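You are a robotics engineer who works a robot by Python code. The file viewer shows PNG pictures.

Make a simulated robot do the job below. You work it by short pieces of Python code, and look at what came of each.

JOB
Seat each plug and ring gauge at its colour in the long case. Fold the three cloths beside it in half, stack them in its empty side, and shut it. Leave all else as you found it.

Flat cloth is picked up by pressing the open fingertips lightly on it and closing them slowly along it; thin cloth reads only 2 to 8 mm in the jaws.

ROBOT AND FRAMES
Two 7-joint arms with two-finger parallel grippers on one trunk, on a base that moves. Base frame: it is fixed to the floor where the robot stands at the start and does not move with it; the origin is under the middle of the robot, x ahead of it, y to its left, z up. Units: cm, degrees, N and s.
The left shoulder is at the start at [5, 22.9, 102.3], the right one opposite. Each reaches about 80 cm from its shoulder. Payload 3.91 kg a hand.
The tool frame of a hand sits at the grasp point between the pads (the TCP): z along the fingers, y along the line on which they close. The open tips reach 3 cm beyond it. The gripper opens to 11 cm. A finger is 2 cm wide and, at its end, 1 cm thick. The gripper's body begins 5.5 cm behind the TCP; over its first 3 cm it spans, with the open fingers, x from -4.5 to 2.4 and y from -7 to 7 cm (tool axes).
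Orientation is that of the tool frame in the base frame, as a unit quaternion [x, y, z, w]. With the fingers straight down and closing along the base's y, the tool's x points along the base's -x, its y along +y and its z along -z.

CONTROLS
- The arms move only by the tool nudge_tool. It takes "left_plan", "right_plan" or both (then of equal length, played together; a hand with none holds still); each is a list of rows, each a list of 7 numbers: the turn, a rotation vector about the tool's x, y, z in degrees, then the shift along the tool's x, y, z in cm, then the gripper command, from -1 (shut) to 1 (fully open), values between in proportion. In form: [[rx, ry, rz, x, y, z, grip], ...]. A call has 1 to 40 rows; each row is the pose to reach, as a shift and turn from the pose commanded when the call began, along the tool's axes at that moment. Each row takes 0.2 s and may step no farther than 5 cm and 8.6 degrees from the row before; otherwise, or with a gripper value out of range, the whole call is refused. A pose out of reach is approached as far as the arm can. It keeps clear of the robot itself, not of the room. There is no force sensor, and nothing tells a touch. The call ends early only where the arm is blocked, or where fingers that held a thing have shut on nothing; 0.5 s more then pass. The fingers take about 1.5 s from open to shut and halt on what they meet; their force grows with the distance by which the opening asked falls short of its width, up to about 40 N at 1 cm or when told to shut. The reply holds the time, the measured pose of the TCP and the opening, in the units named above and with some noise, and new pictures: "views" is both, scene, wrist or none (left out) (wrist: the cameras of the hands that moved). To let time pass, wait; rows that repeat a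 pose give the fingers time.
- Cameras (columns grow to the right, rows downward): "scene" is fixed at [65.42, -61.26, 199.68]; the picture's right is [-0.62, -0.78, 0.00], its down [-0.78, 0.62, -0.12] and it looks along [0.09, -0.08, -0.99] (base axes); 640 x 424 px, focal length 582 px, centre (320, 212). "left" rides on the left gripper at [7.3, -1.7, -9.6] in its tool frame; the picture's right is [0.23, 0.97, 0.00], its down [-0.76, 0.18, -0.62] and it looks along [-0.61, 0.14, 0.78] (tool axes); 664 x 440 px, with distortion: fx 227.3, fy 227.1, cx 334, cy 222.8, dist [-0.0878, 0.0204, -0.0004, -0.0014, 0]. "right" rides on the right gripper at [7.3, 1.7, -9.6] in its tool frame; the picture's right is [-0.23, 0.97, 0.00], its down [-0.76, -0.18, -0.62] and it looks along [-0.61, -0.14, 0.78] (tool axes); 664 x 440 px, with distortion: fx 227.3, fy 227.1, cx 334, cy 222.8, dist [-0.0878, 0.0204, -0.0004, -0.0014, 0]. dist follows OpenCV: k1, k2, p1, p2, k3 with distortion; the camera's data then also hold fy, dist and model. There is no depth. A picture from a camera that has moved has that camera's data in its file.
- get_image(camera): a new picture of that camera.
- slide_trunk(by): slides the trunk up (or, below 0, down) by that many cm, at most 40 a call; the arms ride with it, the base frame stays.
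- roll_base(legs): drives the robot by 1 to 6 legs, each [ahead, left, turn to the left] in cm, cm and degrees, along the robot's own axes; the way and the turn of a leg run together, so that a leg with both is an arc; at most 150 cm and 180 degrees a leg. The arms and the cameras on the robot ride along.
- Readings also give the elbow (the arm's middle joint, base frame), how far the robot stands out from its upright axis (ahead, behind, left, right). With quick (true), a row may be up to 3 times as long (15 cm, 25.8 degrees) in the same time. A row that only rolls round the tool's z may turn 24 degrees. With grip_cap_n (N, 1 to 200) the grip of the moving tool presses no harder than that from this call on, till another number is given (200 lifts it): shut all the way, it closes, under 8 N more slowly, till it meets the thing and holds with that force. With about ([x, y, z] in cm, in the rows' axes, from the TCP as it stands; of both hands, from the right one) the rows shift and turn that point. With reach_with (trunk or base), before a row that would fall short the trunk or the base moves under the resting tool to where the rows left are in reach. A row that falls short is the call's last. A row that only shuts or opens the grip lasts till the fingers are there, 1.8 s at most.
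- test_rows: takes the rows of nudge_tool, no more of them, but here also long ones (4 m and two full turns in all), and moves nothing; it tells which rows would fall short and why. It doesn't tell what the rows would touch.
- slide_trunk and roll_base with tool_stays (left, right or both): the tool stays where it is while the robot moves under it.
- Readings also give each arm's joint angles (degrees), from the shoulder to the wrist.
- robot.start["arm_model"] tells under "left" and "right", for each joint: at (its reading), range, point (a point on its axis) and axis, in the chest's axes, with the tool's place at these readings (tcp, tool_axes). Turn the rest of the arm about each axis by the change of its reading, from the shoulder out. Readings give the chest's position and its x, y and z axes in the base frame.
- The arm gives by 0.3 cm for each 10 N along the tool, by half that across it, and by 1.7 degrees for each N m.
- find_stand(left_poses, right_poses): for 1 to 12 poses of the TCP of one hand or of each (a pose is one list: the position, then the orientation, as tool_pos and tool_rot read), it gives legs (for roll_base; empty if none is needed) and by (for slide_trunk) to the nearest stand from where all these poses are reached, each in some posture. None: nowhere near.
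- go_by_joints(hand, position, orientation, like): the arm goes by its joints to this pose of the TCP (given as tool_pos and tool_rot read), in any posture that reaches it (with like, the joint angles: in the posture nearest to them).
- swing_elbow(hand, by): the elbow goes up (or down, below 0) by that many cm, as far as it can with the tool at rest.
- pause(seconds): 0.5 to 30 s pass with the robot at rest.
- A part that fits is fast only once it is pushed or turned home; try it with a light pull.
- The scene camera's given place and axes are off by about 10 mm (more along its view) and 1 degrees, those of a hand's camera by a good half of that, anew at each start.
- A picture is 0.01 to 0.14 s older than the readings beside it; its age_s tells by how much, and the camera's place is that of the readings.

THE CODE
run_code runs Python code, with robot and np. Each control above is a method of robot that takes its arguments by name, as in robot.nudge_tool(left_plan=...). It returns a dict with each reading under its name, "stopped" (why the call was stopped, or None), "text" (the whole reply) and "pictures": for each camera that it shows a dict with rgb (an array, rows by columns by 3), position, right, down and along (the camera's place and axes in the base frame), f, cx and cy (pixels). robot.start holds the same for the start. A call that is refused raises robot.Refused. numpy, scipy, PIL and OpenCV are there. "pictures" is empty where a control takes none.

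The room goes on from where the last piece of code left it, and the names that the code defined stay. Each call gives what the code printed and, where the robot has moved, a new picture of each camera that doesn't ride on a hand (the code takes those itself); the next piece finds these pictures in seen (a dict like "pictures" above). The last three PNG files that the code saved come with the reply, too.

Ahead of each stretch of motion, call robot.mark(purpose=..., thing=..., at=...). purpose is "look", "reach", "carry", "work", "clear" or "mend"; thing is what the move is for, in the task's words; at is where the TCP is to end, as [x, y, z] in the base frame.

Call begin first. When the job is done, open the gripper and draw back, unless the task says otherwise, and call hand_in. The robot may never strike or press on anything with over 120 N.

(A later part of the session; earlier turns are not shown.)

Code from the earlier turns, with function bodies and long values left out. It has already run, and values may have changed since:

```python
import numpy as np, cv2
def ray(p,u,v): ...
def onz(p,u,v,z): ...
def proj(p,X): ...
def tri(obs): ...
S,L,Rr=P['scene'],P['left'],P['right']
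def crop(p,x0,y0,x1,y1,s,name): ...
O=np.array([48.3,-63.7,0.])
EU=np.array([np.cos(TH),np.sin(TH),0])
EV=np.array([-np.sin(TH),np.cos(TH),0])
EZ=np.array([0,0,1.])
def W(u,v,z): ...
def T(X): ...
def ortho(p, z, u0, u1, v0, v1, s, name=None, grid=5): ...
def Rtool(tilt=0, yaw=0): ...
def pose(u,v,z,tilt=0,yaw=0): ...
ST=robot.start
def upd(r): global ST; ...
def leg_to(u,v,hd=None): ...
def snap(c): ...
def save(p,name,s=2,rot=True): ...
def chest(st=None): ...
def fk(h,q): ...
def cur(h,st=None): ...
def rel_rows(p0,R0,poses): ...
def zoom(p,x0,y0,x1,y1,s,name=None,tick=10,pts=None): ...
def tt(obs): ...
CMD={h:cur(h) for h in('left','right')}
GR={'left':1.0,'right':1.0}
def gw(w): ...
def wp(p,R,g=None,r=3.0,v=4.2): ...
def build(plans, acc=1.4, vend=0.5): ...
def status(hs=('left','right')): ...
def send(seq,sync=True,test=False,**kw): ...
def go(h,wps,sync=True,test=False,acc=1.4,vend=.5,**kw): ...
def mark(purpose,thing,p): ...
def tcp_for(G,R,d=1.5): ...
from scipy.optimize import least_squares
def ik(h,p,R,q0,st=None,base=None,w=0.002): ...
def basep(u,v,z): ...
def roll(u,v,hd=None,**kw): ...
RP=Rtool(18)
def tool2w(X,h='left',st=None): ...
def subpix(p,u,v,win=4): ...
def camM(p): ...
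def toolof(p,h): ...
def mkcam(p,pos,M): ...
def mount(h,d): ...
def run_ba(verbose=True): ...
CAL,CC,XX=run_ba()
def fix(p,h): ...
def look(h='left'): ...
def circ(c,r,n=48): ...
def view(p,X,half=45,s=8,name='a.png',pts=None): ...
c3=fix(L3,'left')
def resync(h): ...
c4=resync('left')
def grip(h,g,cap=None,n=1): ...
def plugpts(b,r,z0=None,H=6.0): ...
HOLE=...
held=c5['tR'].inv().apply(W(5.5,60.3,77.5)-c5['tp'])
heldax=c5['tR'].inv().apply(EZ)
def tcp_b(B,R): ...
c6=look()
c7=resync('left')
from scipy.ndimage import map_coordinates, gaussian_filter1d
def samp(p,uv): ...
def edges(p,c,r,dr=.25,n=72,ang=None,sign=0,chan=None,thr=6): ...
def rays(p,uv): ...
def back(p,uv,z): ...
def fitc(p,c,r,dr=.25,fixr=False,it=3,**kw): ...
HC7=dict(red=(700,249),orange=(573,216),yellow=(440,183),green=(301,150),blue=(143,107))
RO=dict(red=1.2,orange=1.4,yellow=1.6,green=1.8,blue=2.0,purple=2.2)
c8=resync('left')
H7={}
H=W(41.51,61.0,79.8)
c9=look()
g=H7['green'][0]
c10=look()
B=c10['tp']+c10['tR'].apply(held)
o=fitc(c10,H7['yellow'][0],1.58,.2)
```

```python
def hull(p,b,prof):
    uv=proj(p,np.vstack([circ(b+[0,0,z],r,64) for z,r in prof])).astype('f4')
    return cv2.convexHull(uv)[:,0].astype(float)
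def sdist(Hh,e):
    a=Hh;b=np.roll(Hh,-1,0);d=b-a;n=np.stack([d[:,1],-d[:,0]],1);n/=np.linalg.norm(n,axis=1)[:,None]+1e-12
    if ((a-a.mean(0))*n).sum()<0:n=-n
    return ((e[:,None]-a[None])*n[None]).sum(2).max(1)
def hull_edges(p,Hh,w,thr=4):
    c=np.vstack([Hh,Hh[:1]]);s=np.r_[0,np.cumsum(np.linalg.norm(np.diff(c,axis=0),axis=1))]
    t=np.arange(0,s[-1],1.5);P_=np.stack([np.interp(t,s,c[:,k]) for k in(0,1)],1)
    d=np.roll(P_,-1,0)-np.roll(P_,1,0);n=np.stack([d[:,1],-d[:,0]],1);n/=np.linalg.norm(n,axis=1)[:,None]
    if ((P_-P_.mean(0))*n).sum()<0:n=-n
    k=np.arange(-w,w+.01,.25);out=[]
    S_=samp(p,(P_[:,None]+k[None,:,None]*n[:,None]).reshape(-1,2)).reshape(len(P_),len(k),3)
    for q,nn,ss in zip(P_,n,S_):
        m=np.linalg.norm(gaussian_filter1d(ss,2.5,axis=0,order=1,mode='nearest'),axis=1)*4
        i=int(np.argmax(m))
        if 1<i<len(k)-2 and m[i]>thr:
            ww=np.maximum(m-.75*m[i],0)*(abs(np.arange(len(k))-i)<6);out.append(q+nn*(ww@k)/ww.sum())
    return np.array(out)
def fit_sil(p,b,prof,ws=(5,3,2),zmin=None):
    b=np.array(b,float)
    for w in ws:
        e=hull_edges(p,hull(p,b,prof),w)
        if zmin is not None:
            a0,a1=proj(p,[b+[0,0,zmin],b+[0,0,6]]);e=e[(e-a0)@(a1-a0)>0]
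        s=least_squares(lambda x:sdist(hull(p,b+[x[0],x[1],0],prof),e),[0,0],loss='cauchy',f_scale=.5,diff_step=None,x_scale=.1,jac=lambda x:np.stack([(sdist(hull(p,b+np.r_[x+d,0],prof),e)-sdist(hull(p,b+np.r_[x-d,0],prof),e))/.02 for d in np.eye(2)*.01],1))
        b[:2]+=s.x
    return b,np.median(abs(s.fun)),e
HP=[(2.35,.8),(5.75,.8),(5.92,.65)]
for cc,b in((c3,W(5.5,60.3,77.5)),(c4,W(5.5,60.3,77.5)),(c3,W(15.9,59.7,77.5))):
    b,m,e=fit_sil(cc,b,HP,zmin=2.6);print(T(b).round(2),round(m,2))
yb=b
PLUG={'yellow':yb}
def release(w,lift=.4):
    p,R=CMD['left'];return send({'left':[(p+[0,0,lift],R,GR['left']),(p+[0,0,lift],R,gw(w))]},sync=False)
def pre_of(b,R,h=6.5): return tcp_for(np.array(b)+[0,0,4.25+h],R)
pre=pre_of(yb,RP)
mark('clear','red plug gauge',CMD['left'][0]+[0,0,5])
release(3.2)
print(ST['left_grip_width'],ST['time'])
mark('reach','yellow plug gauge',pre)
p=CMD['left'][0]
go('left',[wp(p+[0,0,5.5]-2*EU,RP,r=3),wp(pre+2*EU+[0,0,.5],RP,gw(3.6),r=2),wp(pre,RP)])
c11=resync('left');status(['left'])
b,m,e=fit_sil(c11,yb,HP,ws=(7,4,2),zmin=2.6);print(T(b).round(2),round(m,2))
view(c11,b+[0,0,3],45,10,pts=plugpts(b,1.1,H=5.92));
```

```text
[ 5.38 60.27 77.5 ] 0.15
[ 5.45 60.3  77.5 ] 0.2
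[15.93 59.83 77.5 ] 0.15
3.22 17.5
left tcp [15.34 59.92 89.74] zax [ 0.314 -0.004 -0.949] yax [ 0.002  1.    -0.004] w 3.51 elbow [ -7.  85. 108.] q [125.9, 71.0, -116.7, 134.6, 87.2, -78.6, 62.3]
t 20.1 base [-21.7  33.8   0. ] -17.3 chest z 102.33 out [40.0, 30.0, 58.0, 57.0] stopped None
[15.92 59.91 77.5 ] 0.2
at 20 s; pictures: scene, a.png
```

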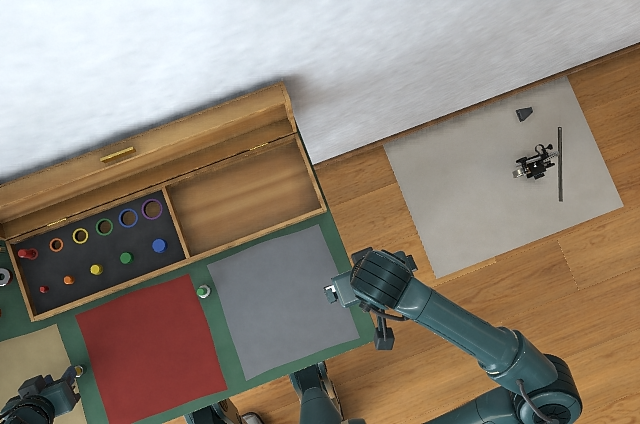

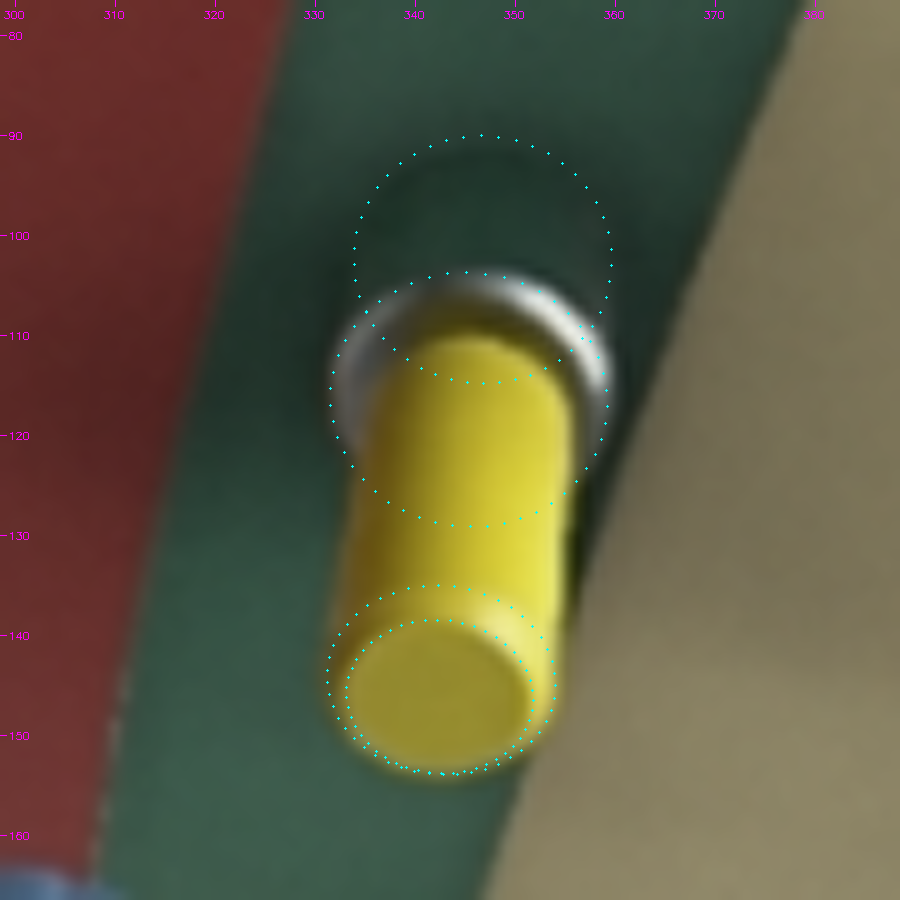

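```python
PR=dict(red=.7,orange=.9,yellow=1.1,green=1.3,blue=1.5,purple=1.7)
for i,n in enumerate(PR): HOLE[n]=W(41.51-.095*i,61.0-5.255*i,79.8); RO[n]=1.185+.197*i
def grasp_plug(n,b,R,w=3.2):
    global held,heldax
    g=tcp_for(np.array(b)+[0,0,4.25],R);p=CMD['left'][0]
    go('left',[wp(np.r_[g[:2],min(p[2],g[2]+4.5)],R,gw(w+.2),r=2),wp(g,R,gw(w),v=2)])
    c=resync('left');b2,m,e=fit_sil(c,b,HP,ws=(4,2),zmin=2.6)
    lo=c['tR'].inv().apply(b2+[0,0,4.25]-c['tp']);print('at grasp',T(b2).round(2),round(m,2),'in tool',lo.round(2))
    assert abs(lo[1])<.2 and abs(lo[0])<.5
    grip('left',-1,25);c2=resync('left');print('width',ST['left_grip_width'])
    held=c2['tR'].inv().apply(b2-c2['tp']);held[1]=0;heldax=c2['tR'].inv().apply(EZ);print('held',held.round(2))
    view(c2,b2+[0,0,3],50,8,name='b.png',pts=plugpts(c2['tp']+c2['tR'].apply(held),PR[n],H=5.92))
    return b2
def meas_hole(n,c,yaw=0):
    o=fitc(c,HOLE[n],RO[n],.22,fixr=True,ang=np.arange(70,290,4)+yaw)
    B=c['tp']+c['tR'].apply(held);print('hole',T(o[0]).round(2),len(o[2]),round(o[3],3),'plug end',T(B).round(2),'axis',T(c['tR'].apply(heldax)+O).round(3))
    view(c,B+[0,0,1],50,9,pts=plugpts(B,PR[n],H=5.92)[:2]+[circ(o[0],RO[n]),circ(o[0],RO[n]-.4)])
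    return o[0]
yb=grasp_plug('yellow',b,RP)
mark('carry','yellow plug gauge',tcp_b(HOLE['yellow']-[0,0,1.4],RP))
H=HOLE['yellow']
go('left',[wp(tcp_b(yb+[0,0,7],RP),RP,r=4),wp(tcp_b(H+[0,0,4.5],RP),RP,r=3),wp(tcp_b(H+[0,0,1.0],RP),RP,v=2)])
c=resync('left');H=meas_hole('yellow',c)
```

```text
at grasp [15.99 59.9  77.5 ] 0.1 in tool [-0.09 -0.09  1.52]
width 1.54
held [1.27 0.   5.56]
hole [41.54 50.61 79.8 ] 55 0.011 plug end [41.31 50.43 80.73] axis [-0.001  0.007  1.   ]
at 26 s; pictures: scene, b.png, a.png
```

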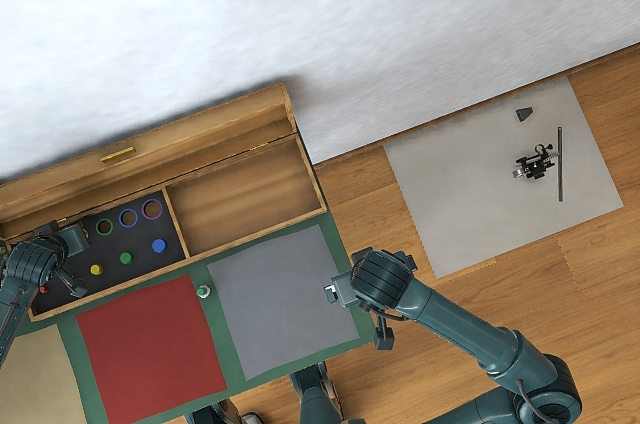

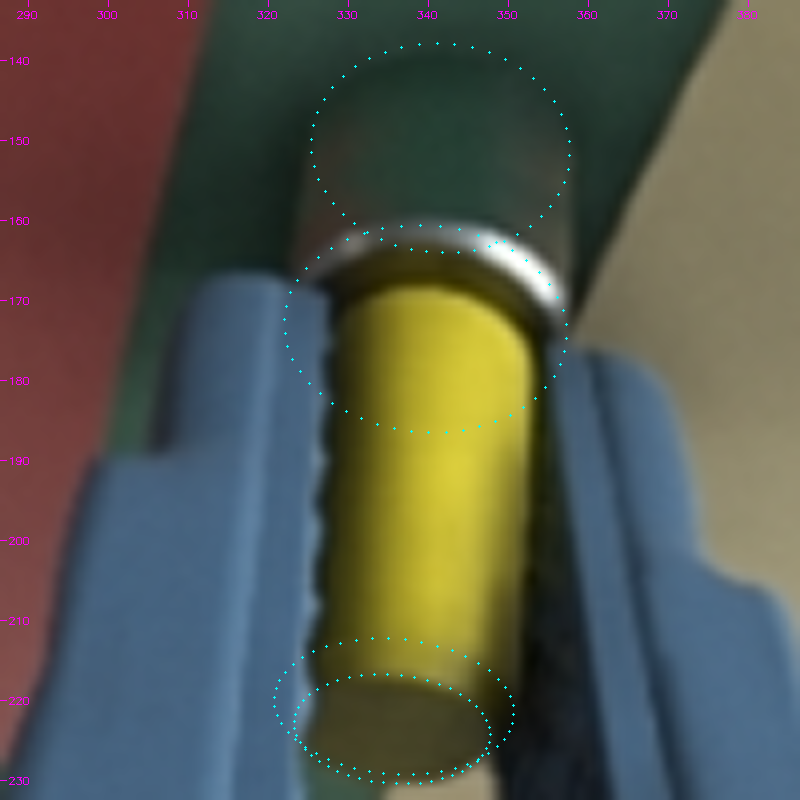

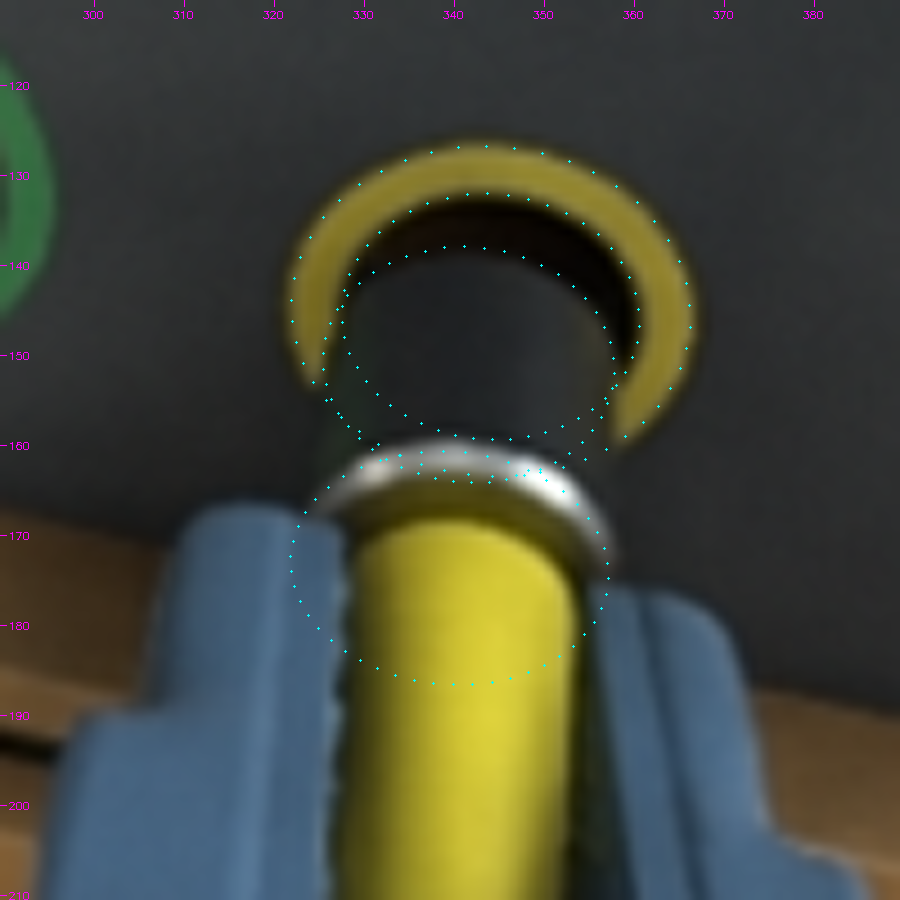

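```python
def ring_pts(c,n,hc,dr=.25,ang=None):
    o=fitc(c,hc,RO[n],dr,fixr=True,ang=ang);return o
for n in ['orange','yellow','green','blue','purple']:
    o=fitc(c,HOLE[n]+(H-HOLE['yellow']),RO[n],.2,ang=np.arange(70,290,4) if n=='yellow' else None)
    if o: print(n,T(o[0]).round(2),round(o[1],3),len(o[2]),round(o[3],3))
for n in ['orange','yellow','green','blue']:
    o=fitc(c8,HOLE[n],RO[n],.2)
    if o: print('c8',n,T(o[0]).round(2),round(o[1],3),len(o[2]),round(o[3],3))
status(['left']);print(ST['chest position'],ST['robot x, y, heading'])
save(c,'a.png',rot=False)
```

```text
orange [41.67 55.93 79.8 ] 1.4 72 0.005
yellow [41.57 50.61 79.8 ] 1.603 55 0.003
green [41.45 45.32 79.8 ] 1.784 72 0.006
blue [41.35 40.07 79.8 ] 1.98 72 0.004
purple [41.25 34.85 79.8 ] 2.168 72 0.005
c8 orange [41.41 55.72 79.8 ] 1.381 72 0.004
c8 yellow [41.31 50.48 79.8 ] 1.577 72 0.004
c8 green [41.21 45.27 79.8 ] 1.764 72 0.006
c8 blue [41.12 40.09 79.8 ] 1.947 36 0.004
left tcp [40.8  50.48 86.46] zax [ 0.31  -0.001 -0.951] yax [ 0.001  1.    -0.001] w 1.54 elbow [ 11.  68. 109.] q [105.2, 25.3, -112.8, 69.6, 96.4, -66.5, 43.3]
t 25.6 base [-21.7  33.8   0. ] -17.3 chest z 102.26 out [65.0, 30.0, 42.0, 57.0] stopped None
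[37.23, -25.16, 102.26] [37.6, -24.92, -17.3]
at 26 s; pictures: a.png
```

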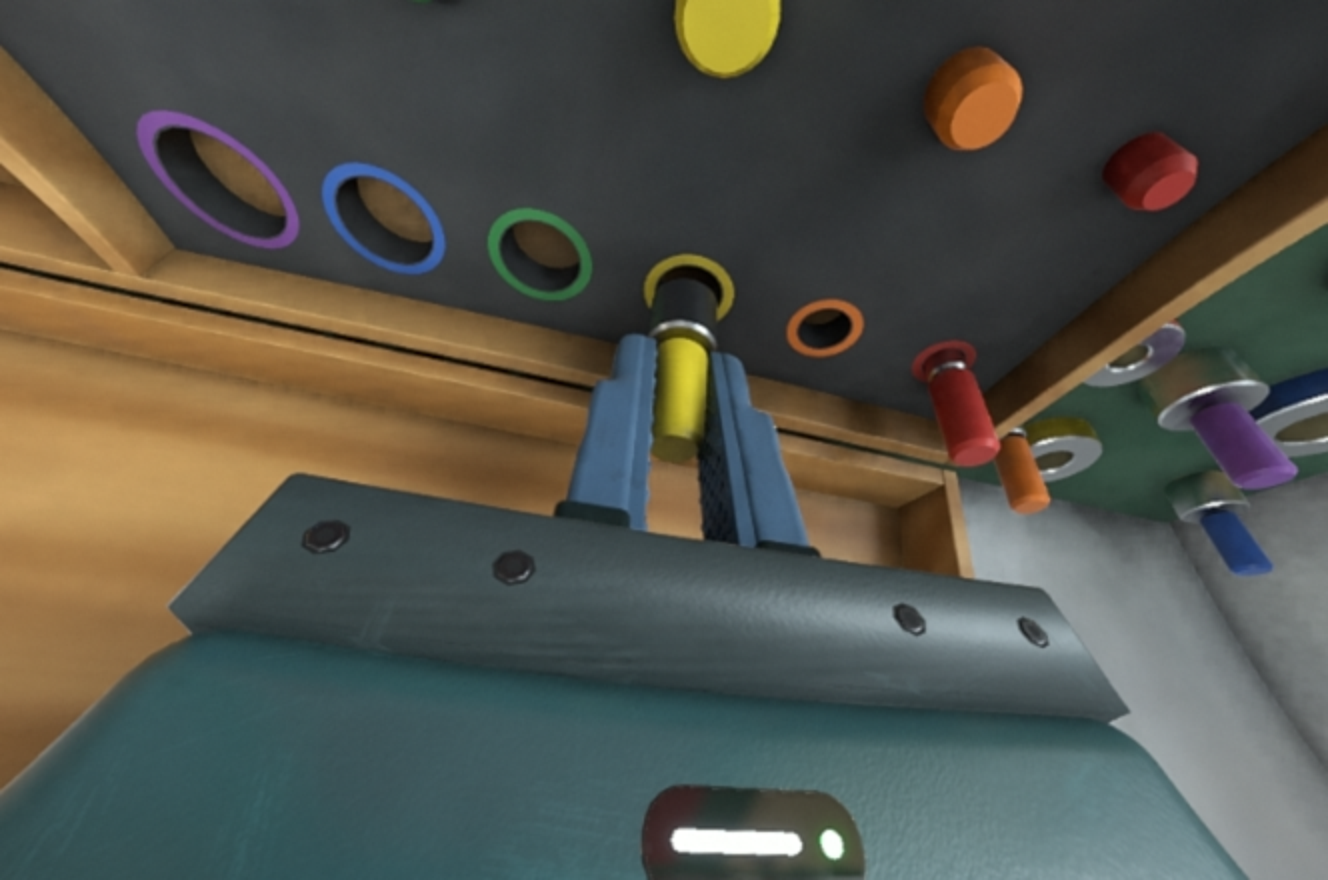

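```python
def insert(n,H,R,depth=1.68):
    mark('work',n+' plug gauge',tcp_b(H-[0,0,1.4],R))
    go('left',[wp(tcp_b(H+[0,0,.45],R),R,v=.5,r=.2),wp(tcp_b(H-[0,0,depth],R),R,v=.6)],sync=False)
    c=look();B=c['tp']+c['tR'].apply(held);print('plug end',T(B).round(2),'rel hole',(T(B)-T(H)).round(2))
    view(c,B+[0,0,2.5],50,9,pts=plugpts(B,PR[n],H=5.92)[1:]+[circ(H,RO[n])])
    return c,B[2]
H=W(41.55,50.61,79.8)
c,z=insert('yellow',H,RP)
```

```text
left off [-0.02  0.05  0.38] 0.09
plug end [41.58 50.63 78.42] rel hole [ 0.03  0.02 -1.38]
at 27 s; pictures: scene, a.png
```

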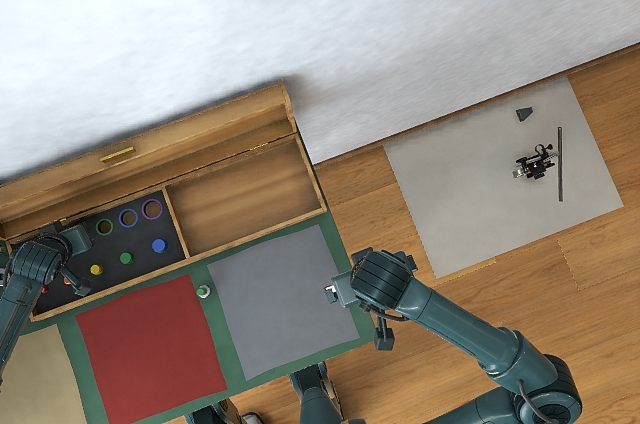

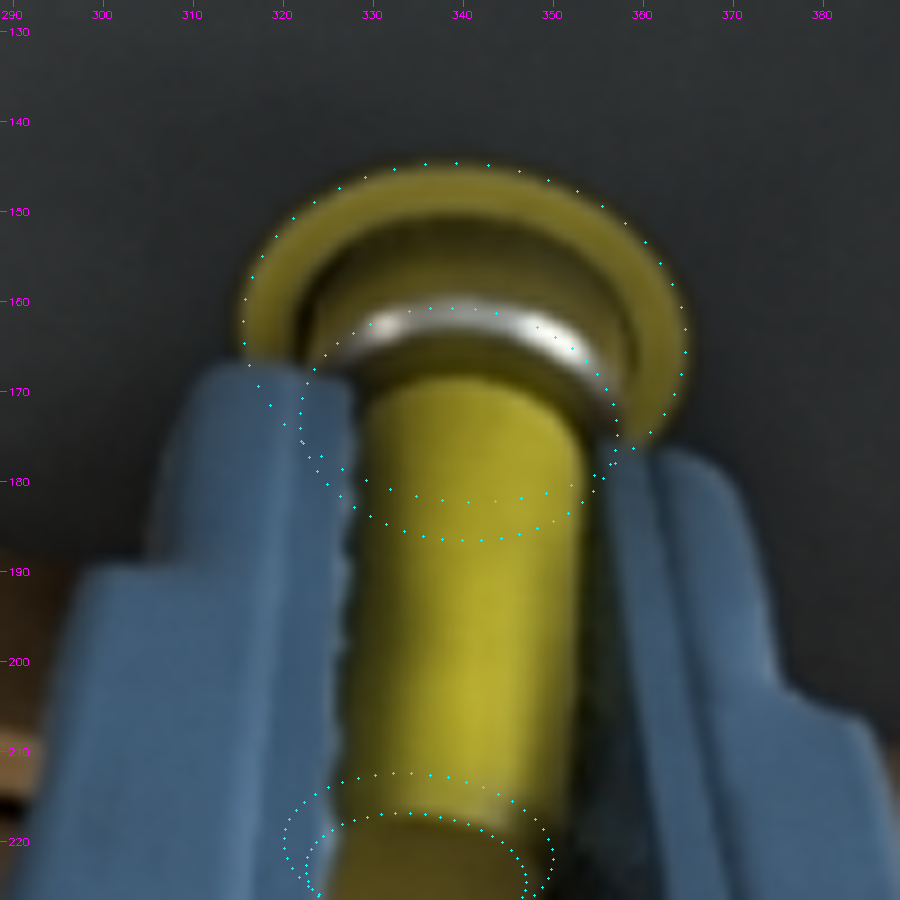

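```python
b,m,e=fit_sil(c3,W(21.6,30.4,77.5),HP,ws=(8,5,3,2),zmin=2.8);print(T(b).round(2),m)
b2,m,e=fit_sil(CC['L1'],W(21.6,30.4,77.5),HP,ws=(4,3,2),zmin=2.8);print(T(b2).round(2),m)
gb=b2+.3*EV
pre=pre_of(gb,RP)
mark('clear','yellow plug gauge',CMD['left'][0]+[0,0,5]);release(3.2)
mark('reach','green plug gauge',pre)
p=CMD['left'][0]
go('left',[wp(p+[0,0,5.5]-2.5*EU,RP,r=3),wp(pre,RP,gw(3.6))])
c=resync('left');status(['left'])
b,m,e=fit_sil(c,gb,HP,ws=(8,4,2),zmin=2.6);print(T(b).round(2),round(m,2))
view(c,b+[0,0,3],45,10,pts=plugpts(b,1.3,H=5.92));
```

```text
[20.99 31.04 77.5 ] 0.2658591840497144
[21.37 30.34 77.5 ] 0.1824428526798264
left tcp [20.84 30.61 89.74] zax [ 0.313  0.006 -0.95 ] yax [-0.002  1.     0.005] w 3.54 elbow [ 11.  59. 116.] q [117.4, 8.4, -108.0, 101.9, 95.9, -72.3, 91.0]
t 30.4 base [-21.7  33.8   0. ] -17.3 chest z 102.27 out [45.0, 30.0, 31.0, 57.0] stopped None
[22.   30.65 77.5 ] 0.24
at 30 s; pictures: scene, a.png
```

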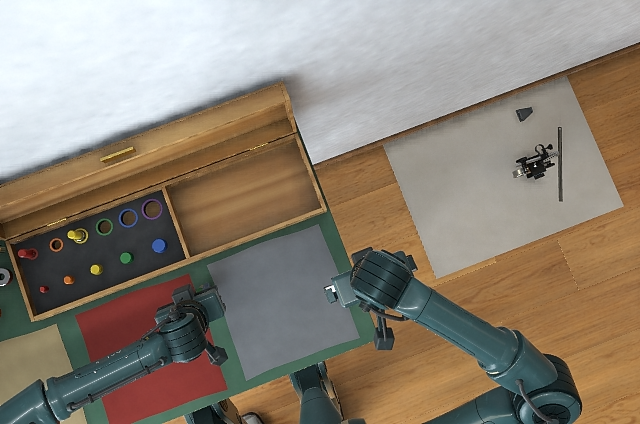

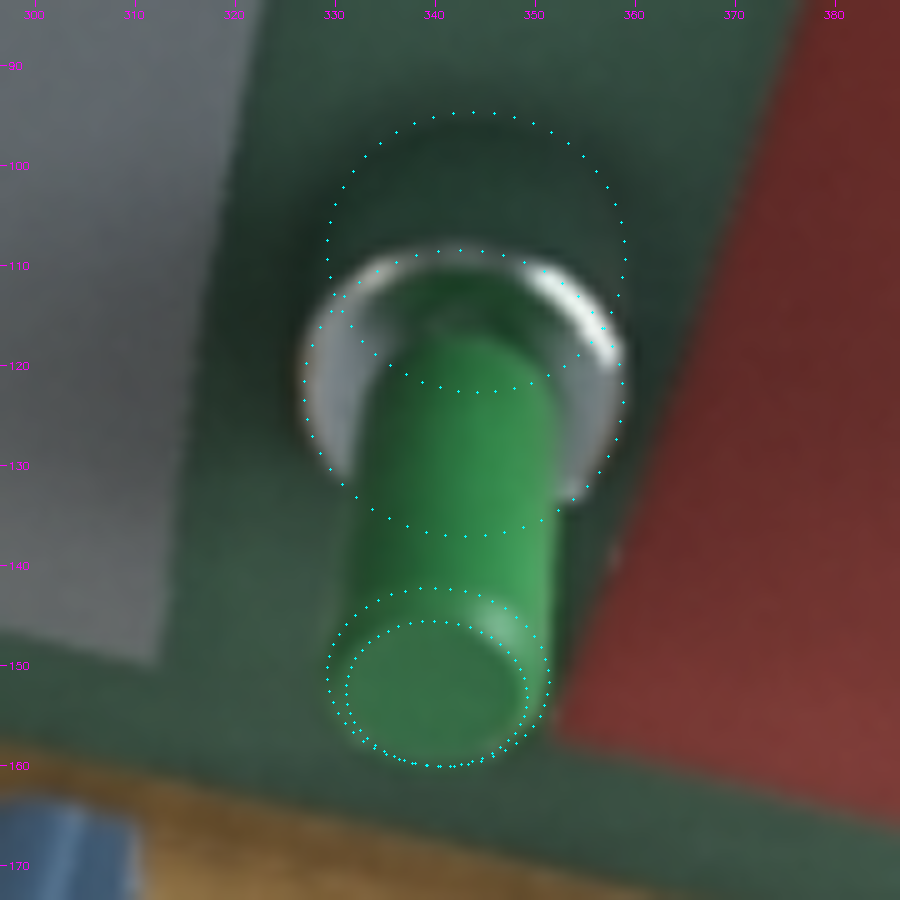

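```python
HOLE['green']=W(41.47,45.33,79.8);HOLE['blue']=W(41.42,40.05,79.8);HOLE['purple']=W(41.38,34.8,79.8);HOLE['orange']=W(41.55,55.85,79.8)
def carry_plug(n,b,R,via=()):
    H=HOLE[n];mark('carry',n+' plug gauge',tcp_b(H-[0,0,1.4],R))
    go('left',[wp(tcp_b(b+[0,0,7],R),R,r=3)]+list(via)+[wp(tcp_b(H+[0,0,4.5],R),R,r=3),wp(tcp_b(H+[0,0,1.0],R),R,v=2)])
    c=resync('left');return c,meas_hole(n,c)
def nb(c,names,d=0):
    for n in names:
        o=fitc(c,HOLE[n]+d,RO[n],.25)
        if o: print(' ',n,T(o[0]).round(2),round(o[1]/RO[n],3),len(o[2]),round(o[3],3))
gb=grasp_plug('green',b,RP)
c,H=carry_plug('green',gb,RP);nb(c,['blue','purple'])
```

```text
at grasp [22.11 30.63 77.5 ] 0.18 in tool [-0.07 -0.02  1.5 ]
width 1.54
held [1.28 0.   5.64]
hole [41.55 45.42 79.8 ] 55 0.011 plug end [41.52 45.37 80.73] axis [ 0.    -0.014  1.   ]
  blue [41.47 40.13 79.8 ] 1.008 72 0.005
  purple [41.36 34.87 79.8 ] 1.004 72 0.004
at 36 s; pictures: scene, b.png, a.png
```

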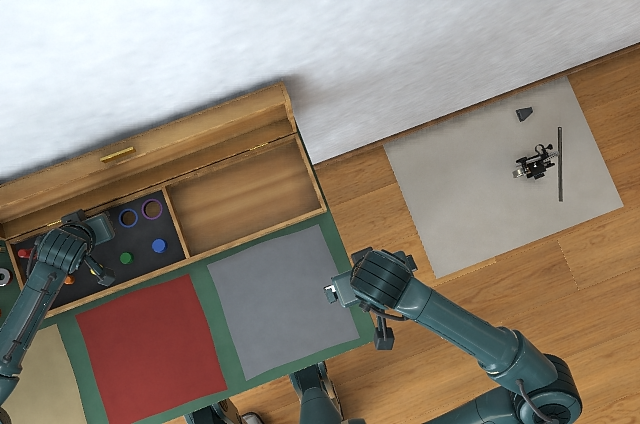

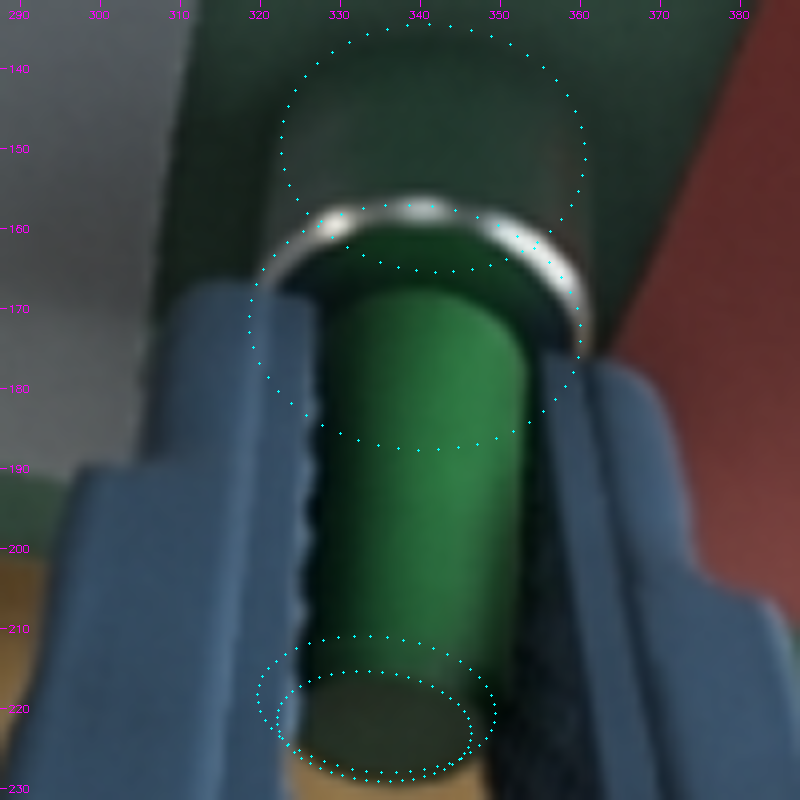

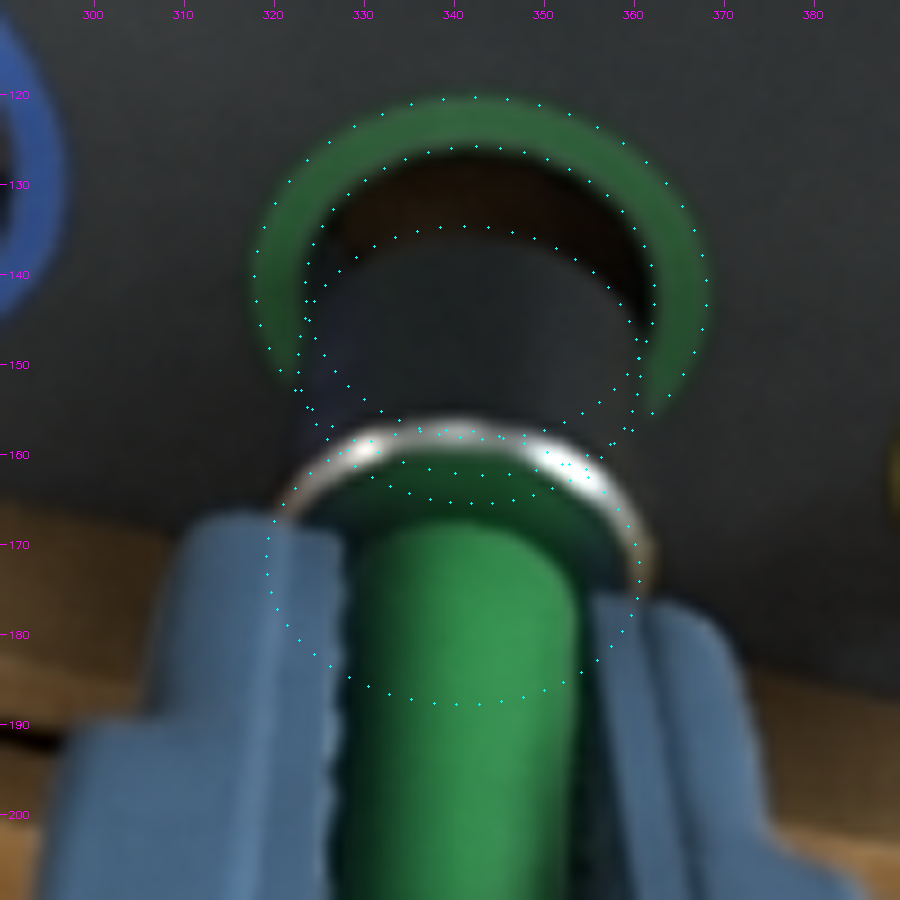

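```python
cg=c
c,z=insert('green',H-.03*EV,RP)
RR=dict(red=1.8,orange=2.1,yellow=2.4,green=2.7,blue=3.0)
RING=dict(red=W(39.4,68.9,79),orange=W(33.3,73.9,79),yellow=W(46.5,72.7,79),green=W(31.4,83.5,79),blue=W(40,81.4,79))
for n in RING:
    os_=[]
    for cc in (c6,c7):
        o=fitc(cc,RING[n],RR[n],.35)
        if o and len(o[2])>40: os_.append((cc,*proj(cc,o[0])[0]));print(n,T(o[0]).round(2),round(o[1],2),len(o[2]),round(o[3],3),end=' | ')
    print(T(tri(os_)[0]).round(2) if len(os_)>1 else '')
for n,b in dict(orange=W(45,67.6,77.5),purple=W(40.1,74.3,77.5),blue=W(47.1,85.6,77.5)).items():
    for cc in (c6,c7,c8):
        if n=='orange' and cc is c6: continue
        bb,m,e=fit_sil(cc,b,HP,ws=(8,5,3,2),zmin=2.8);print(n,T(bb).round(2),round(m,2),end=' | ')
        if cc is c7: PLUG[n]=bb
    print()
pts=sum([plugpts(PLUG[n],PR[n],H=5.92) for n in('orange','purple','blue')],[])
zoom(c7,350,100,580,260,5,'b.png',pts=proj(c7,np.vstack(pts)))
# gripper plate corners in tool frame
ct=mkcam(L,*mount('left',CAL['left']))
for u,v in [(168,605),(290,474),(1045,588),(1128,712),(190,632),(1120,725)]:
    o,d=ray(ct,u/2,v/2);print([(o+d*(x-o[0])/d[0]).round(1) for x in (2.4,)], (o+d*(-5.5-o[2])/d[2]).round(1))
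sc=mkcam(snap('scene'),CC['S']['position'],camM(CC['S']))
pr=T(cur('right')[0]);print(pr)
ortho(sc,pr[2]+8,pr[0]-16,pr[0]+12,pr[1]-14,pr[1]+14,30,'c.png',2);
```

```text
left off [-0.02 -0.02  0.28] 0.12
plug end [41.55 45.34 78.36] rel hole [ 0.   -0.05 -1.44]
red [39.29 68.81 79.  ] 1.78 72 0.025 | red [39.42 68.95 79.  ] 1.79 72 0.013 | [39.47 68.96 78.87]
orange [33.2  73.78 79.  ] 2.12 72 0.014 | orange [33.25 73.94 79.  ] 2.11 72 0.013 | [33.24 73.88 78.98]
yellow [46.52 72.43 79.  ] 2.48 42 0.017 | yellow [46.61 72.67 79.  ] 2.4 72 0.015 | [46.49 72.48 79.08]
green [31.39 83.53 79.  ] 2.75 72 0.028 | 
blue [39.96 81.26 79.  ] 3.03 72 0.023 | blue [40.04 81.49 79.  ] 3.05 72 0.023 | [39.99 81.33 79.04]
orange [45.01 67.68 77.5 ] 0.29 | orange [45.01 67.67 77.5 ] 0.27 | 
purple [40.15 73.91 77.5 ] 0.15 | purple [40.21 74.11 77.5 ] 0.25 | purple [40.24 74.14 77.5 ] 0.37 | 
blue [46.86 85.09 77.5 ] 0.26 | blue [47.08 85.39 77.5 ] 0.14 | blue [47.15 85.47 77.5 ] 0.19 | 
[array([ 2.4, -5.3, -7.5])] [-1.9 -8.8 -5.5]
[array([ 2.4, -5.3, -5.7])] [ 2.2 -5.5 -5.5]
[array([ 2.4,  5.4, -5.6])] [ 2.3  5.5 -5.5]
[array([ 2.4,  5.3, -7.4])] [-1.8 12.  -5.5]
[array([ 2.4, -5. , -7.7])] [-2.9 -8.9 -5.5]
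[array([ 2.4,  5. , -7.6])] [-2.6 12.6 -5.5]
[ 12.57228537  -0.01185451 106.94      ]
at 37 s; pictures: scene, a.png, b.png, c.png
```

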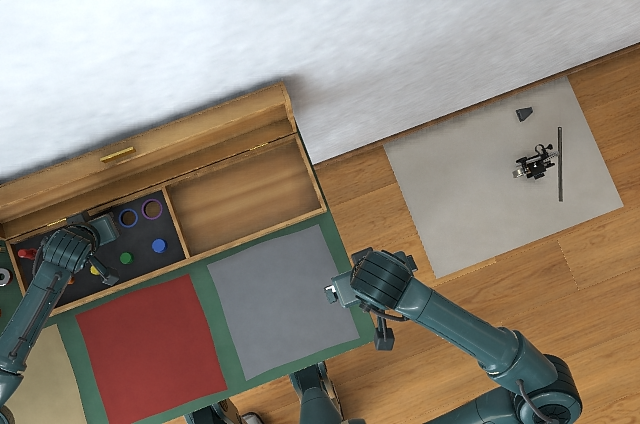

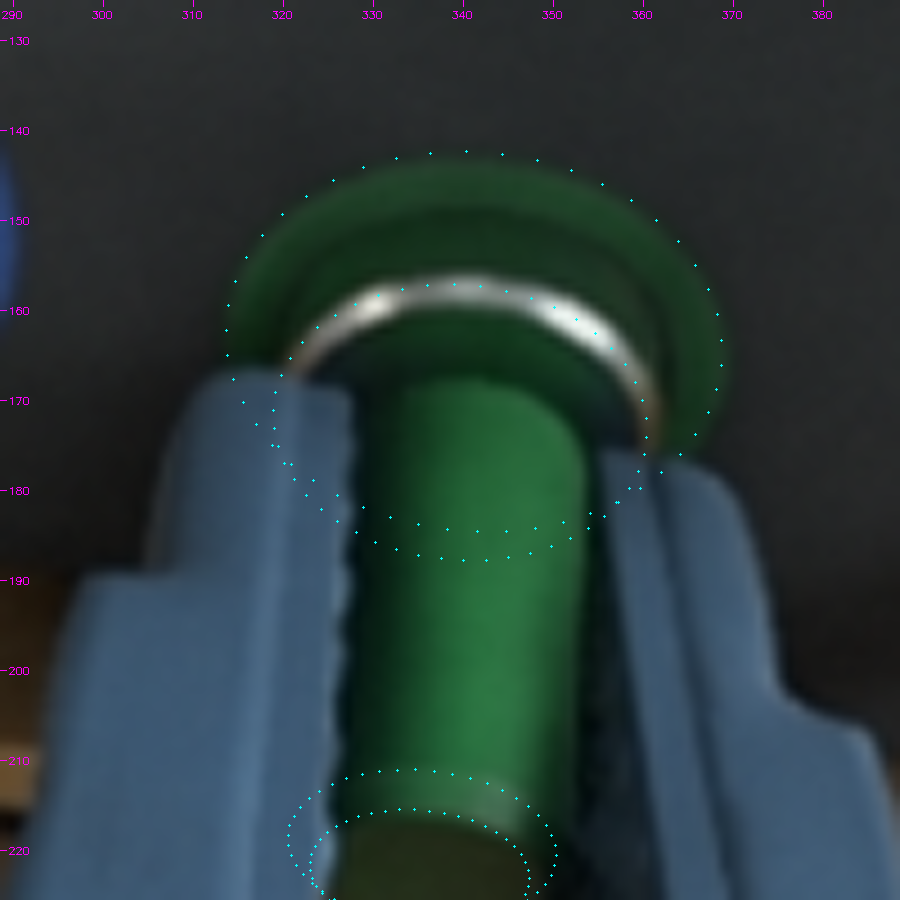

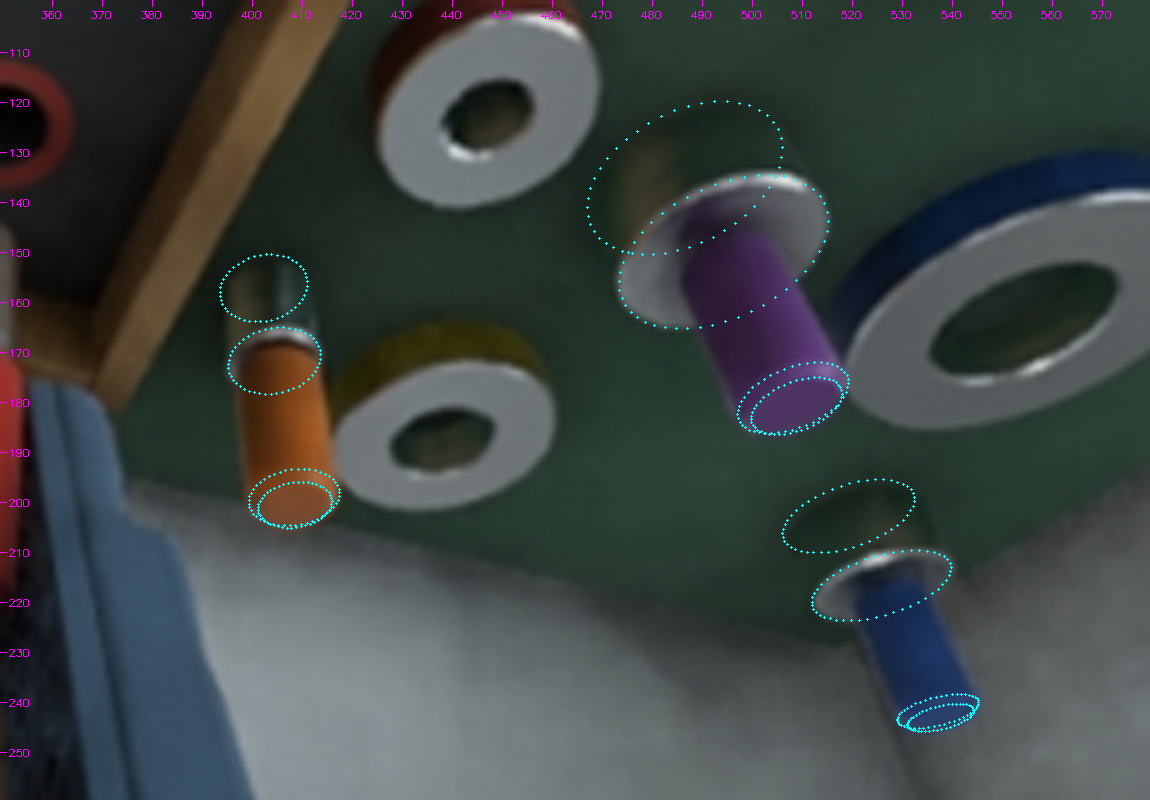

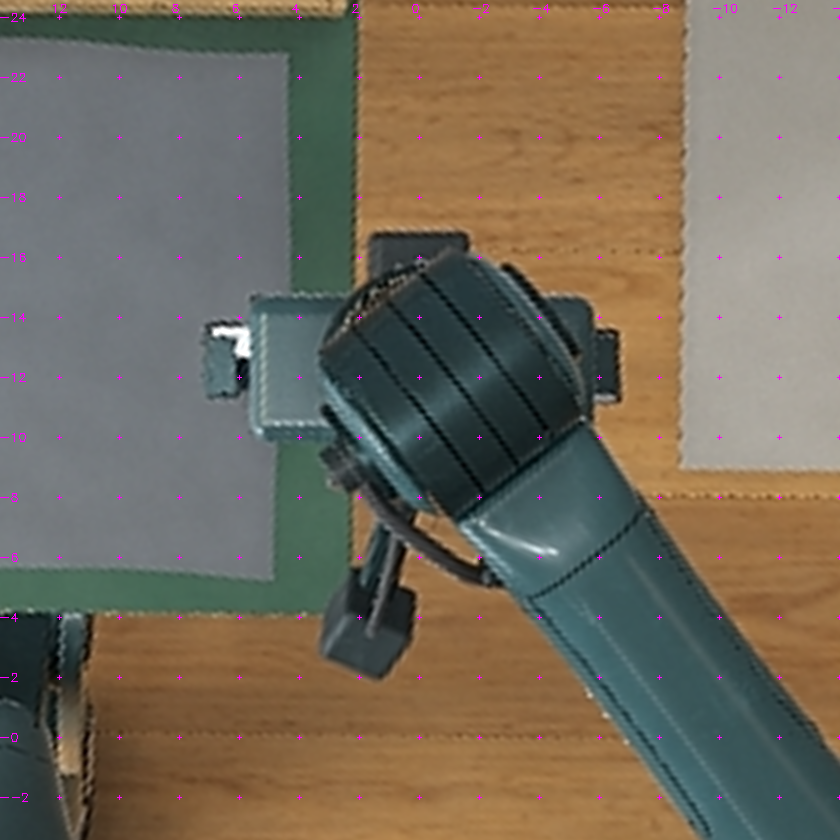

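```python
def tq(obs):
    X,e=tri([(p,u/2-.25,v/2-.25) for p,u,v in obs]);return T(X).round(2),e
def oz(p,u,v,z): return T(onz(p,u/2-.25,v/2-.25,z)).round(2)
print('case FL top outer',oz(c6,815,258,81.6),'FL bottom',oz(c6,806,201,77.5),'inner FL',oz(c6,789,271,81.6))
print('left wall outer',oz(c7,946,0,81.6),oz(c7,752,358,81.6),'inner',oz(c7,912,0,81.6),oz(c7,737,340,81.6))
print('back wall/table',oz(c7,780,396,77.5),oz(c7,1030,457,77.5),'left wall/table',oz(c7,1320,299,77.5),oz(c7,1110,420,77.5),oz(c6,1320,251,77.5))
PG6=dict(orange=(560,302),yellow=(423,270),green=(267,237),blue=(75,190))
for n,(u,v) in PG6.items(): print(n,[oz(c6,u,v,z) for z in (81.0,81.3)])
save(cg,'a.png',rot=False)
ortho(c6,81.2,26,46,30,68,30,'b.png',2);
```

```text
case FL top outer [28.39 64.76 81.6 ] FL bottom [28.3  64.83 77.5 ] inner FL [29.18 64.07 81.6 ]
left wall outer [31.93 64.74 81.6 ] [45.02 64.59 81.6 ] inner [32.15 63.94 81.6 ] [44.17 63.56 81.6 ]
back wall/table [51.46 69.11 77.5 ] [51.92 89.8  77.5 ] left wall/table [36.6  90.84 77.5 ] [46.63 91.08 77.5 ] [23.95 87.4  77.5 ]
orange [array([33.7 , 55.37, 81.  ]), array([33.44, 55.43, 81.3 ])]
yellow [array([33.5 , 49.41, 81.  ]), array([33.24, 49.59, 81.3 ])]
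green [array([33.39, 42.8 , 81.  ]), array([33.13, 43.1 , 81.3 ])]
blue [array([33.11, 35.69, 81.  ]), array([32.86, 36.12, 81.3 ])]
at 37 s; pictures: a.png, b.png
```

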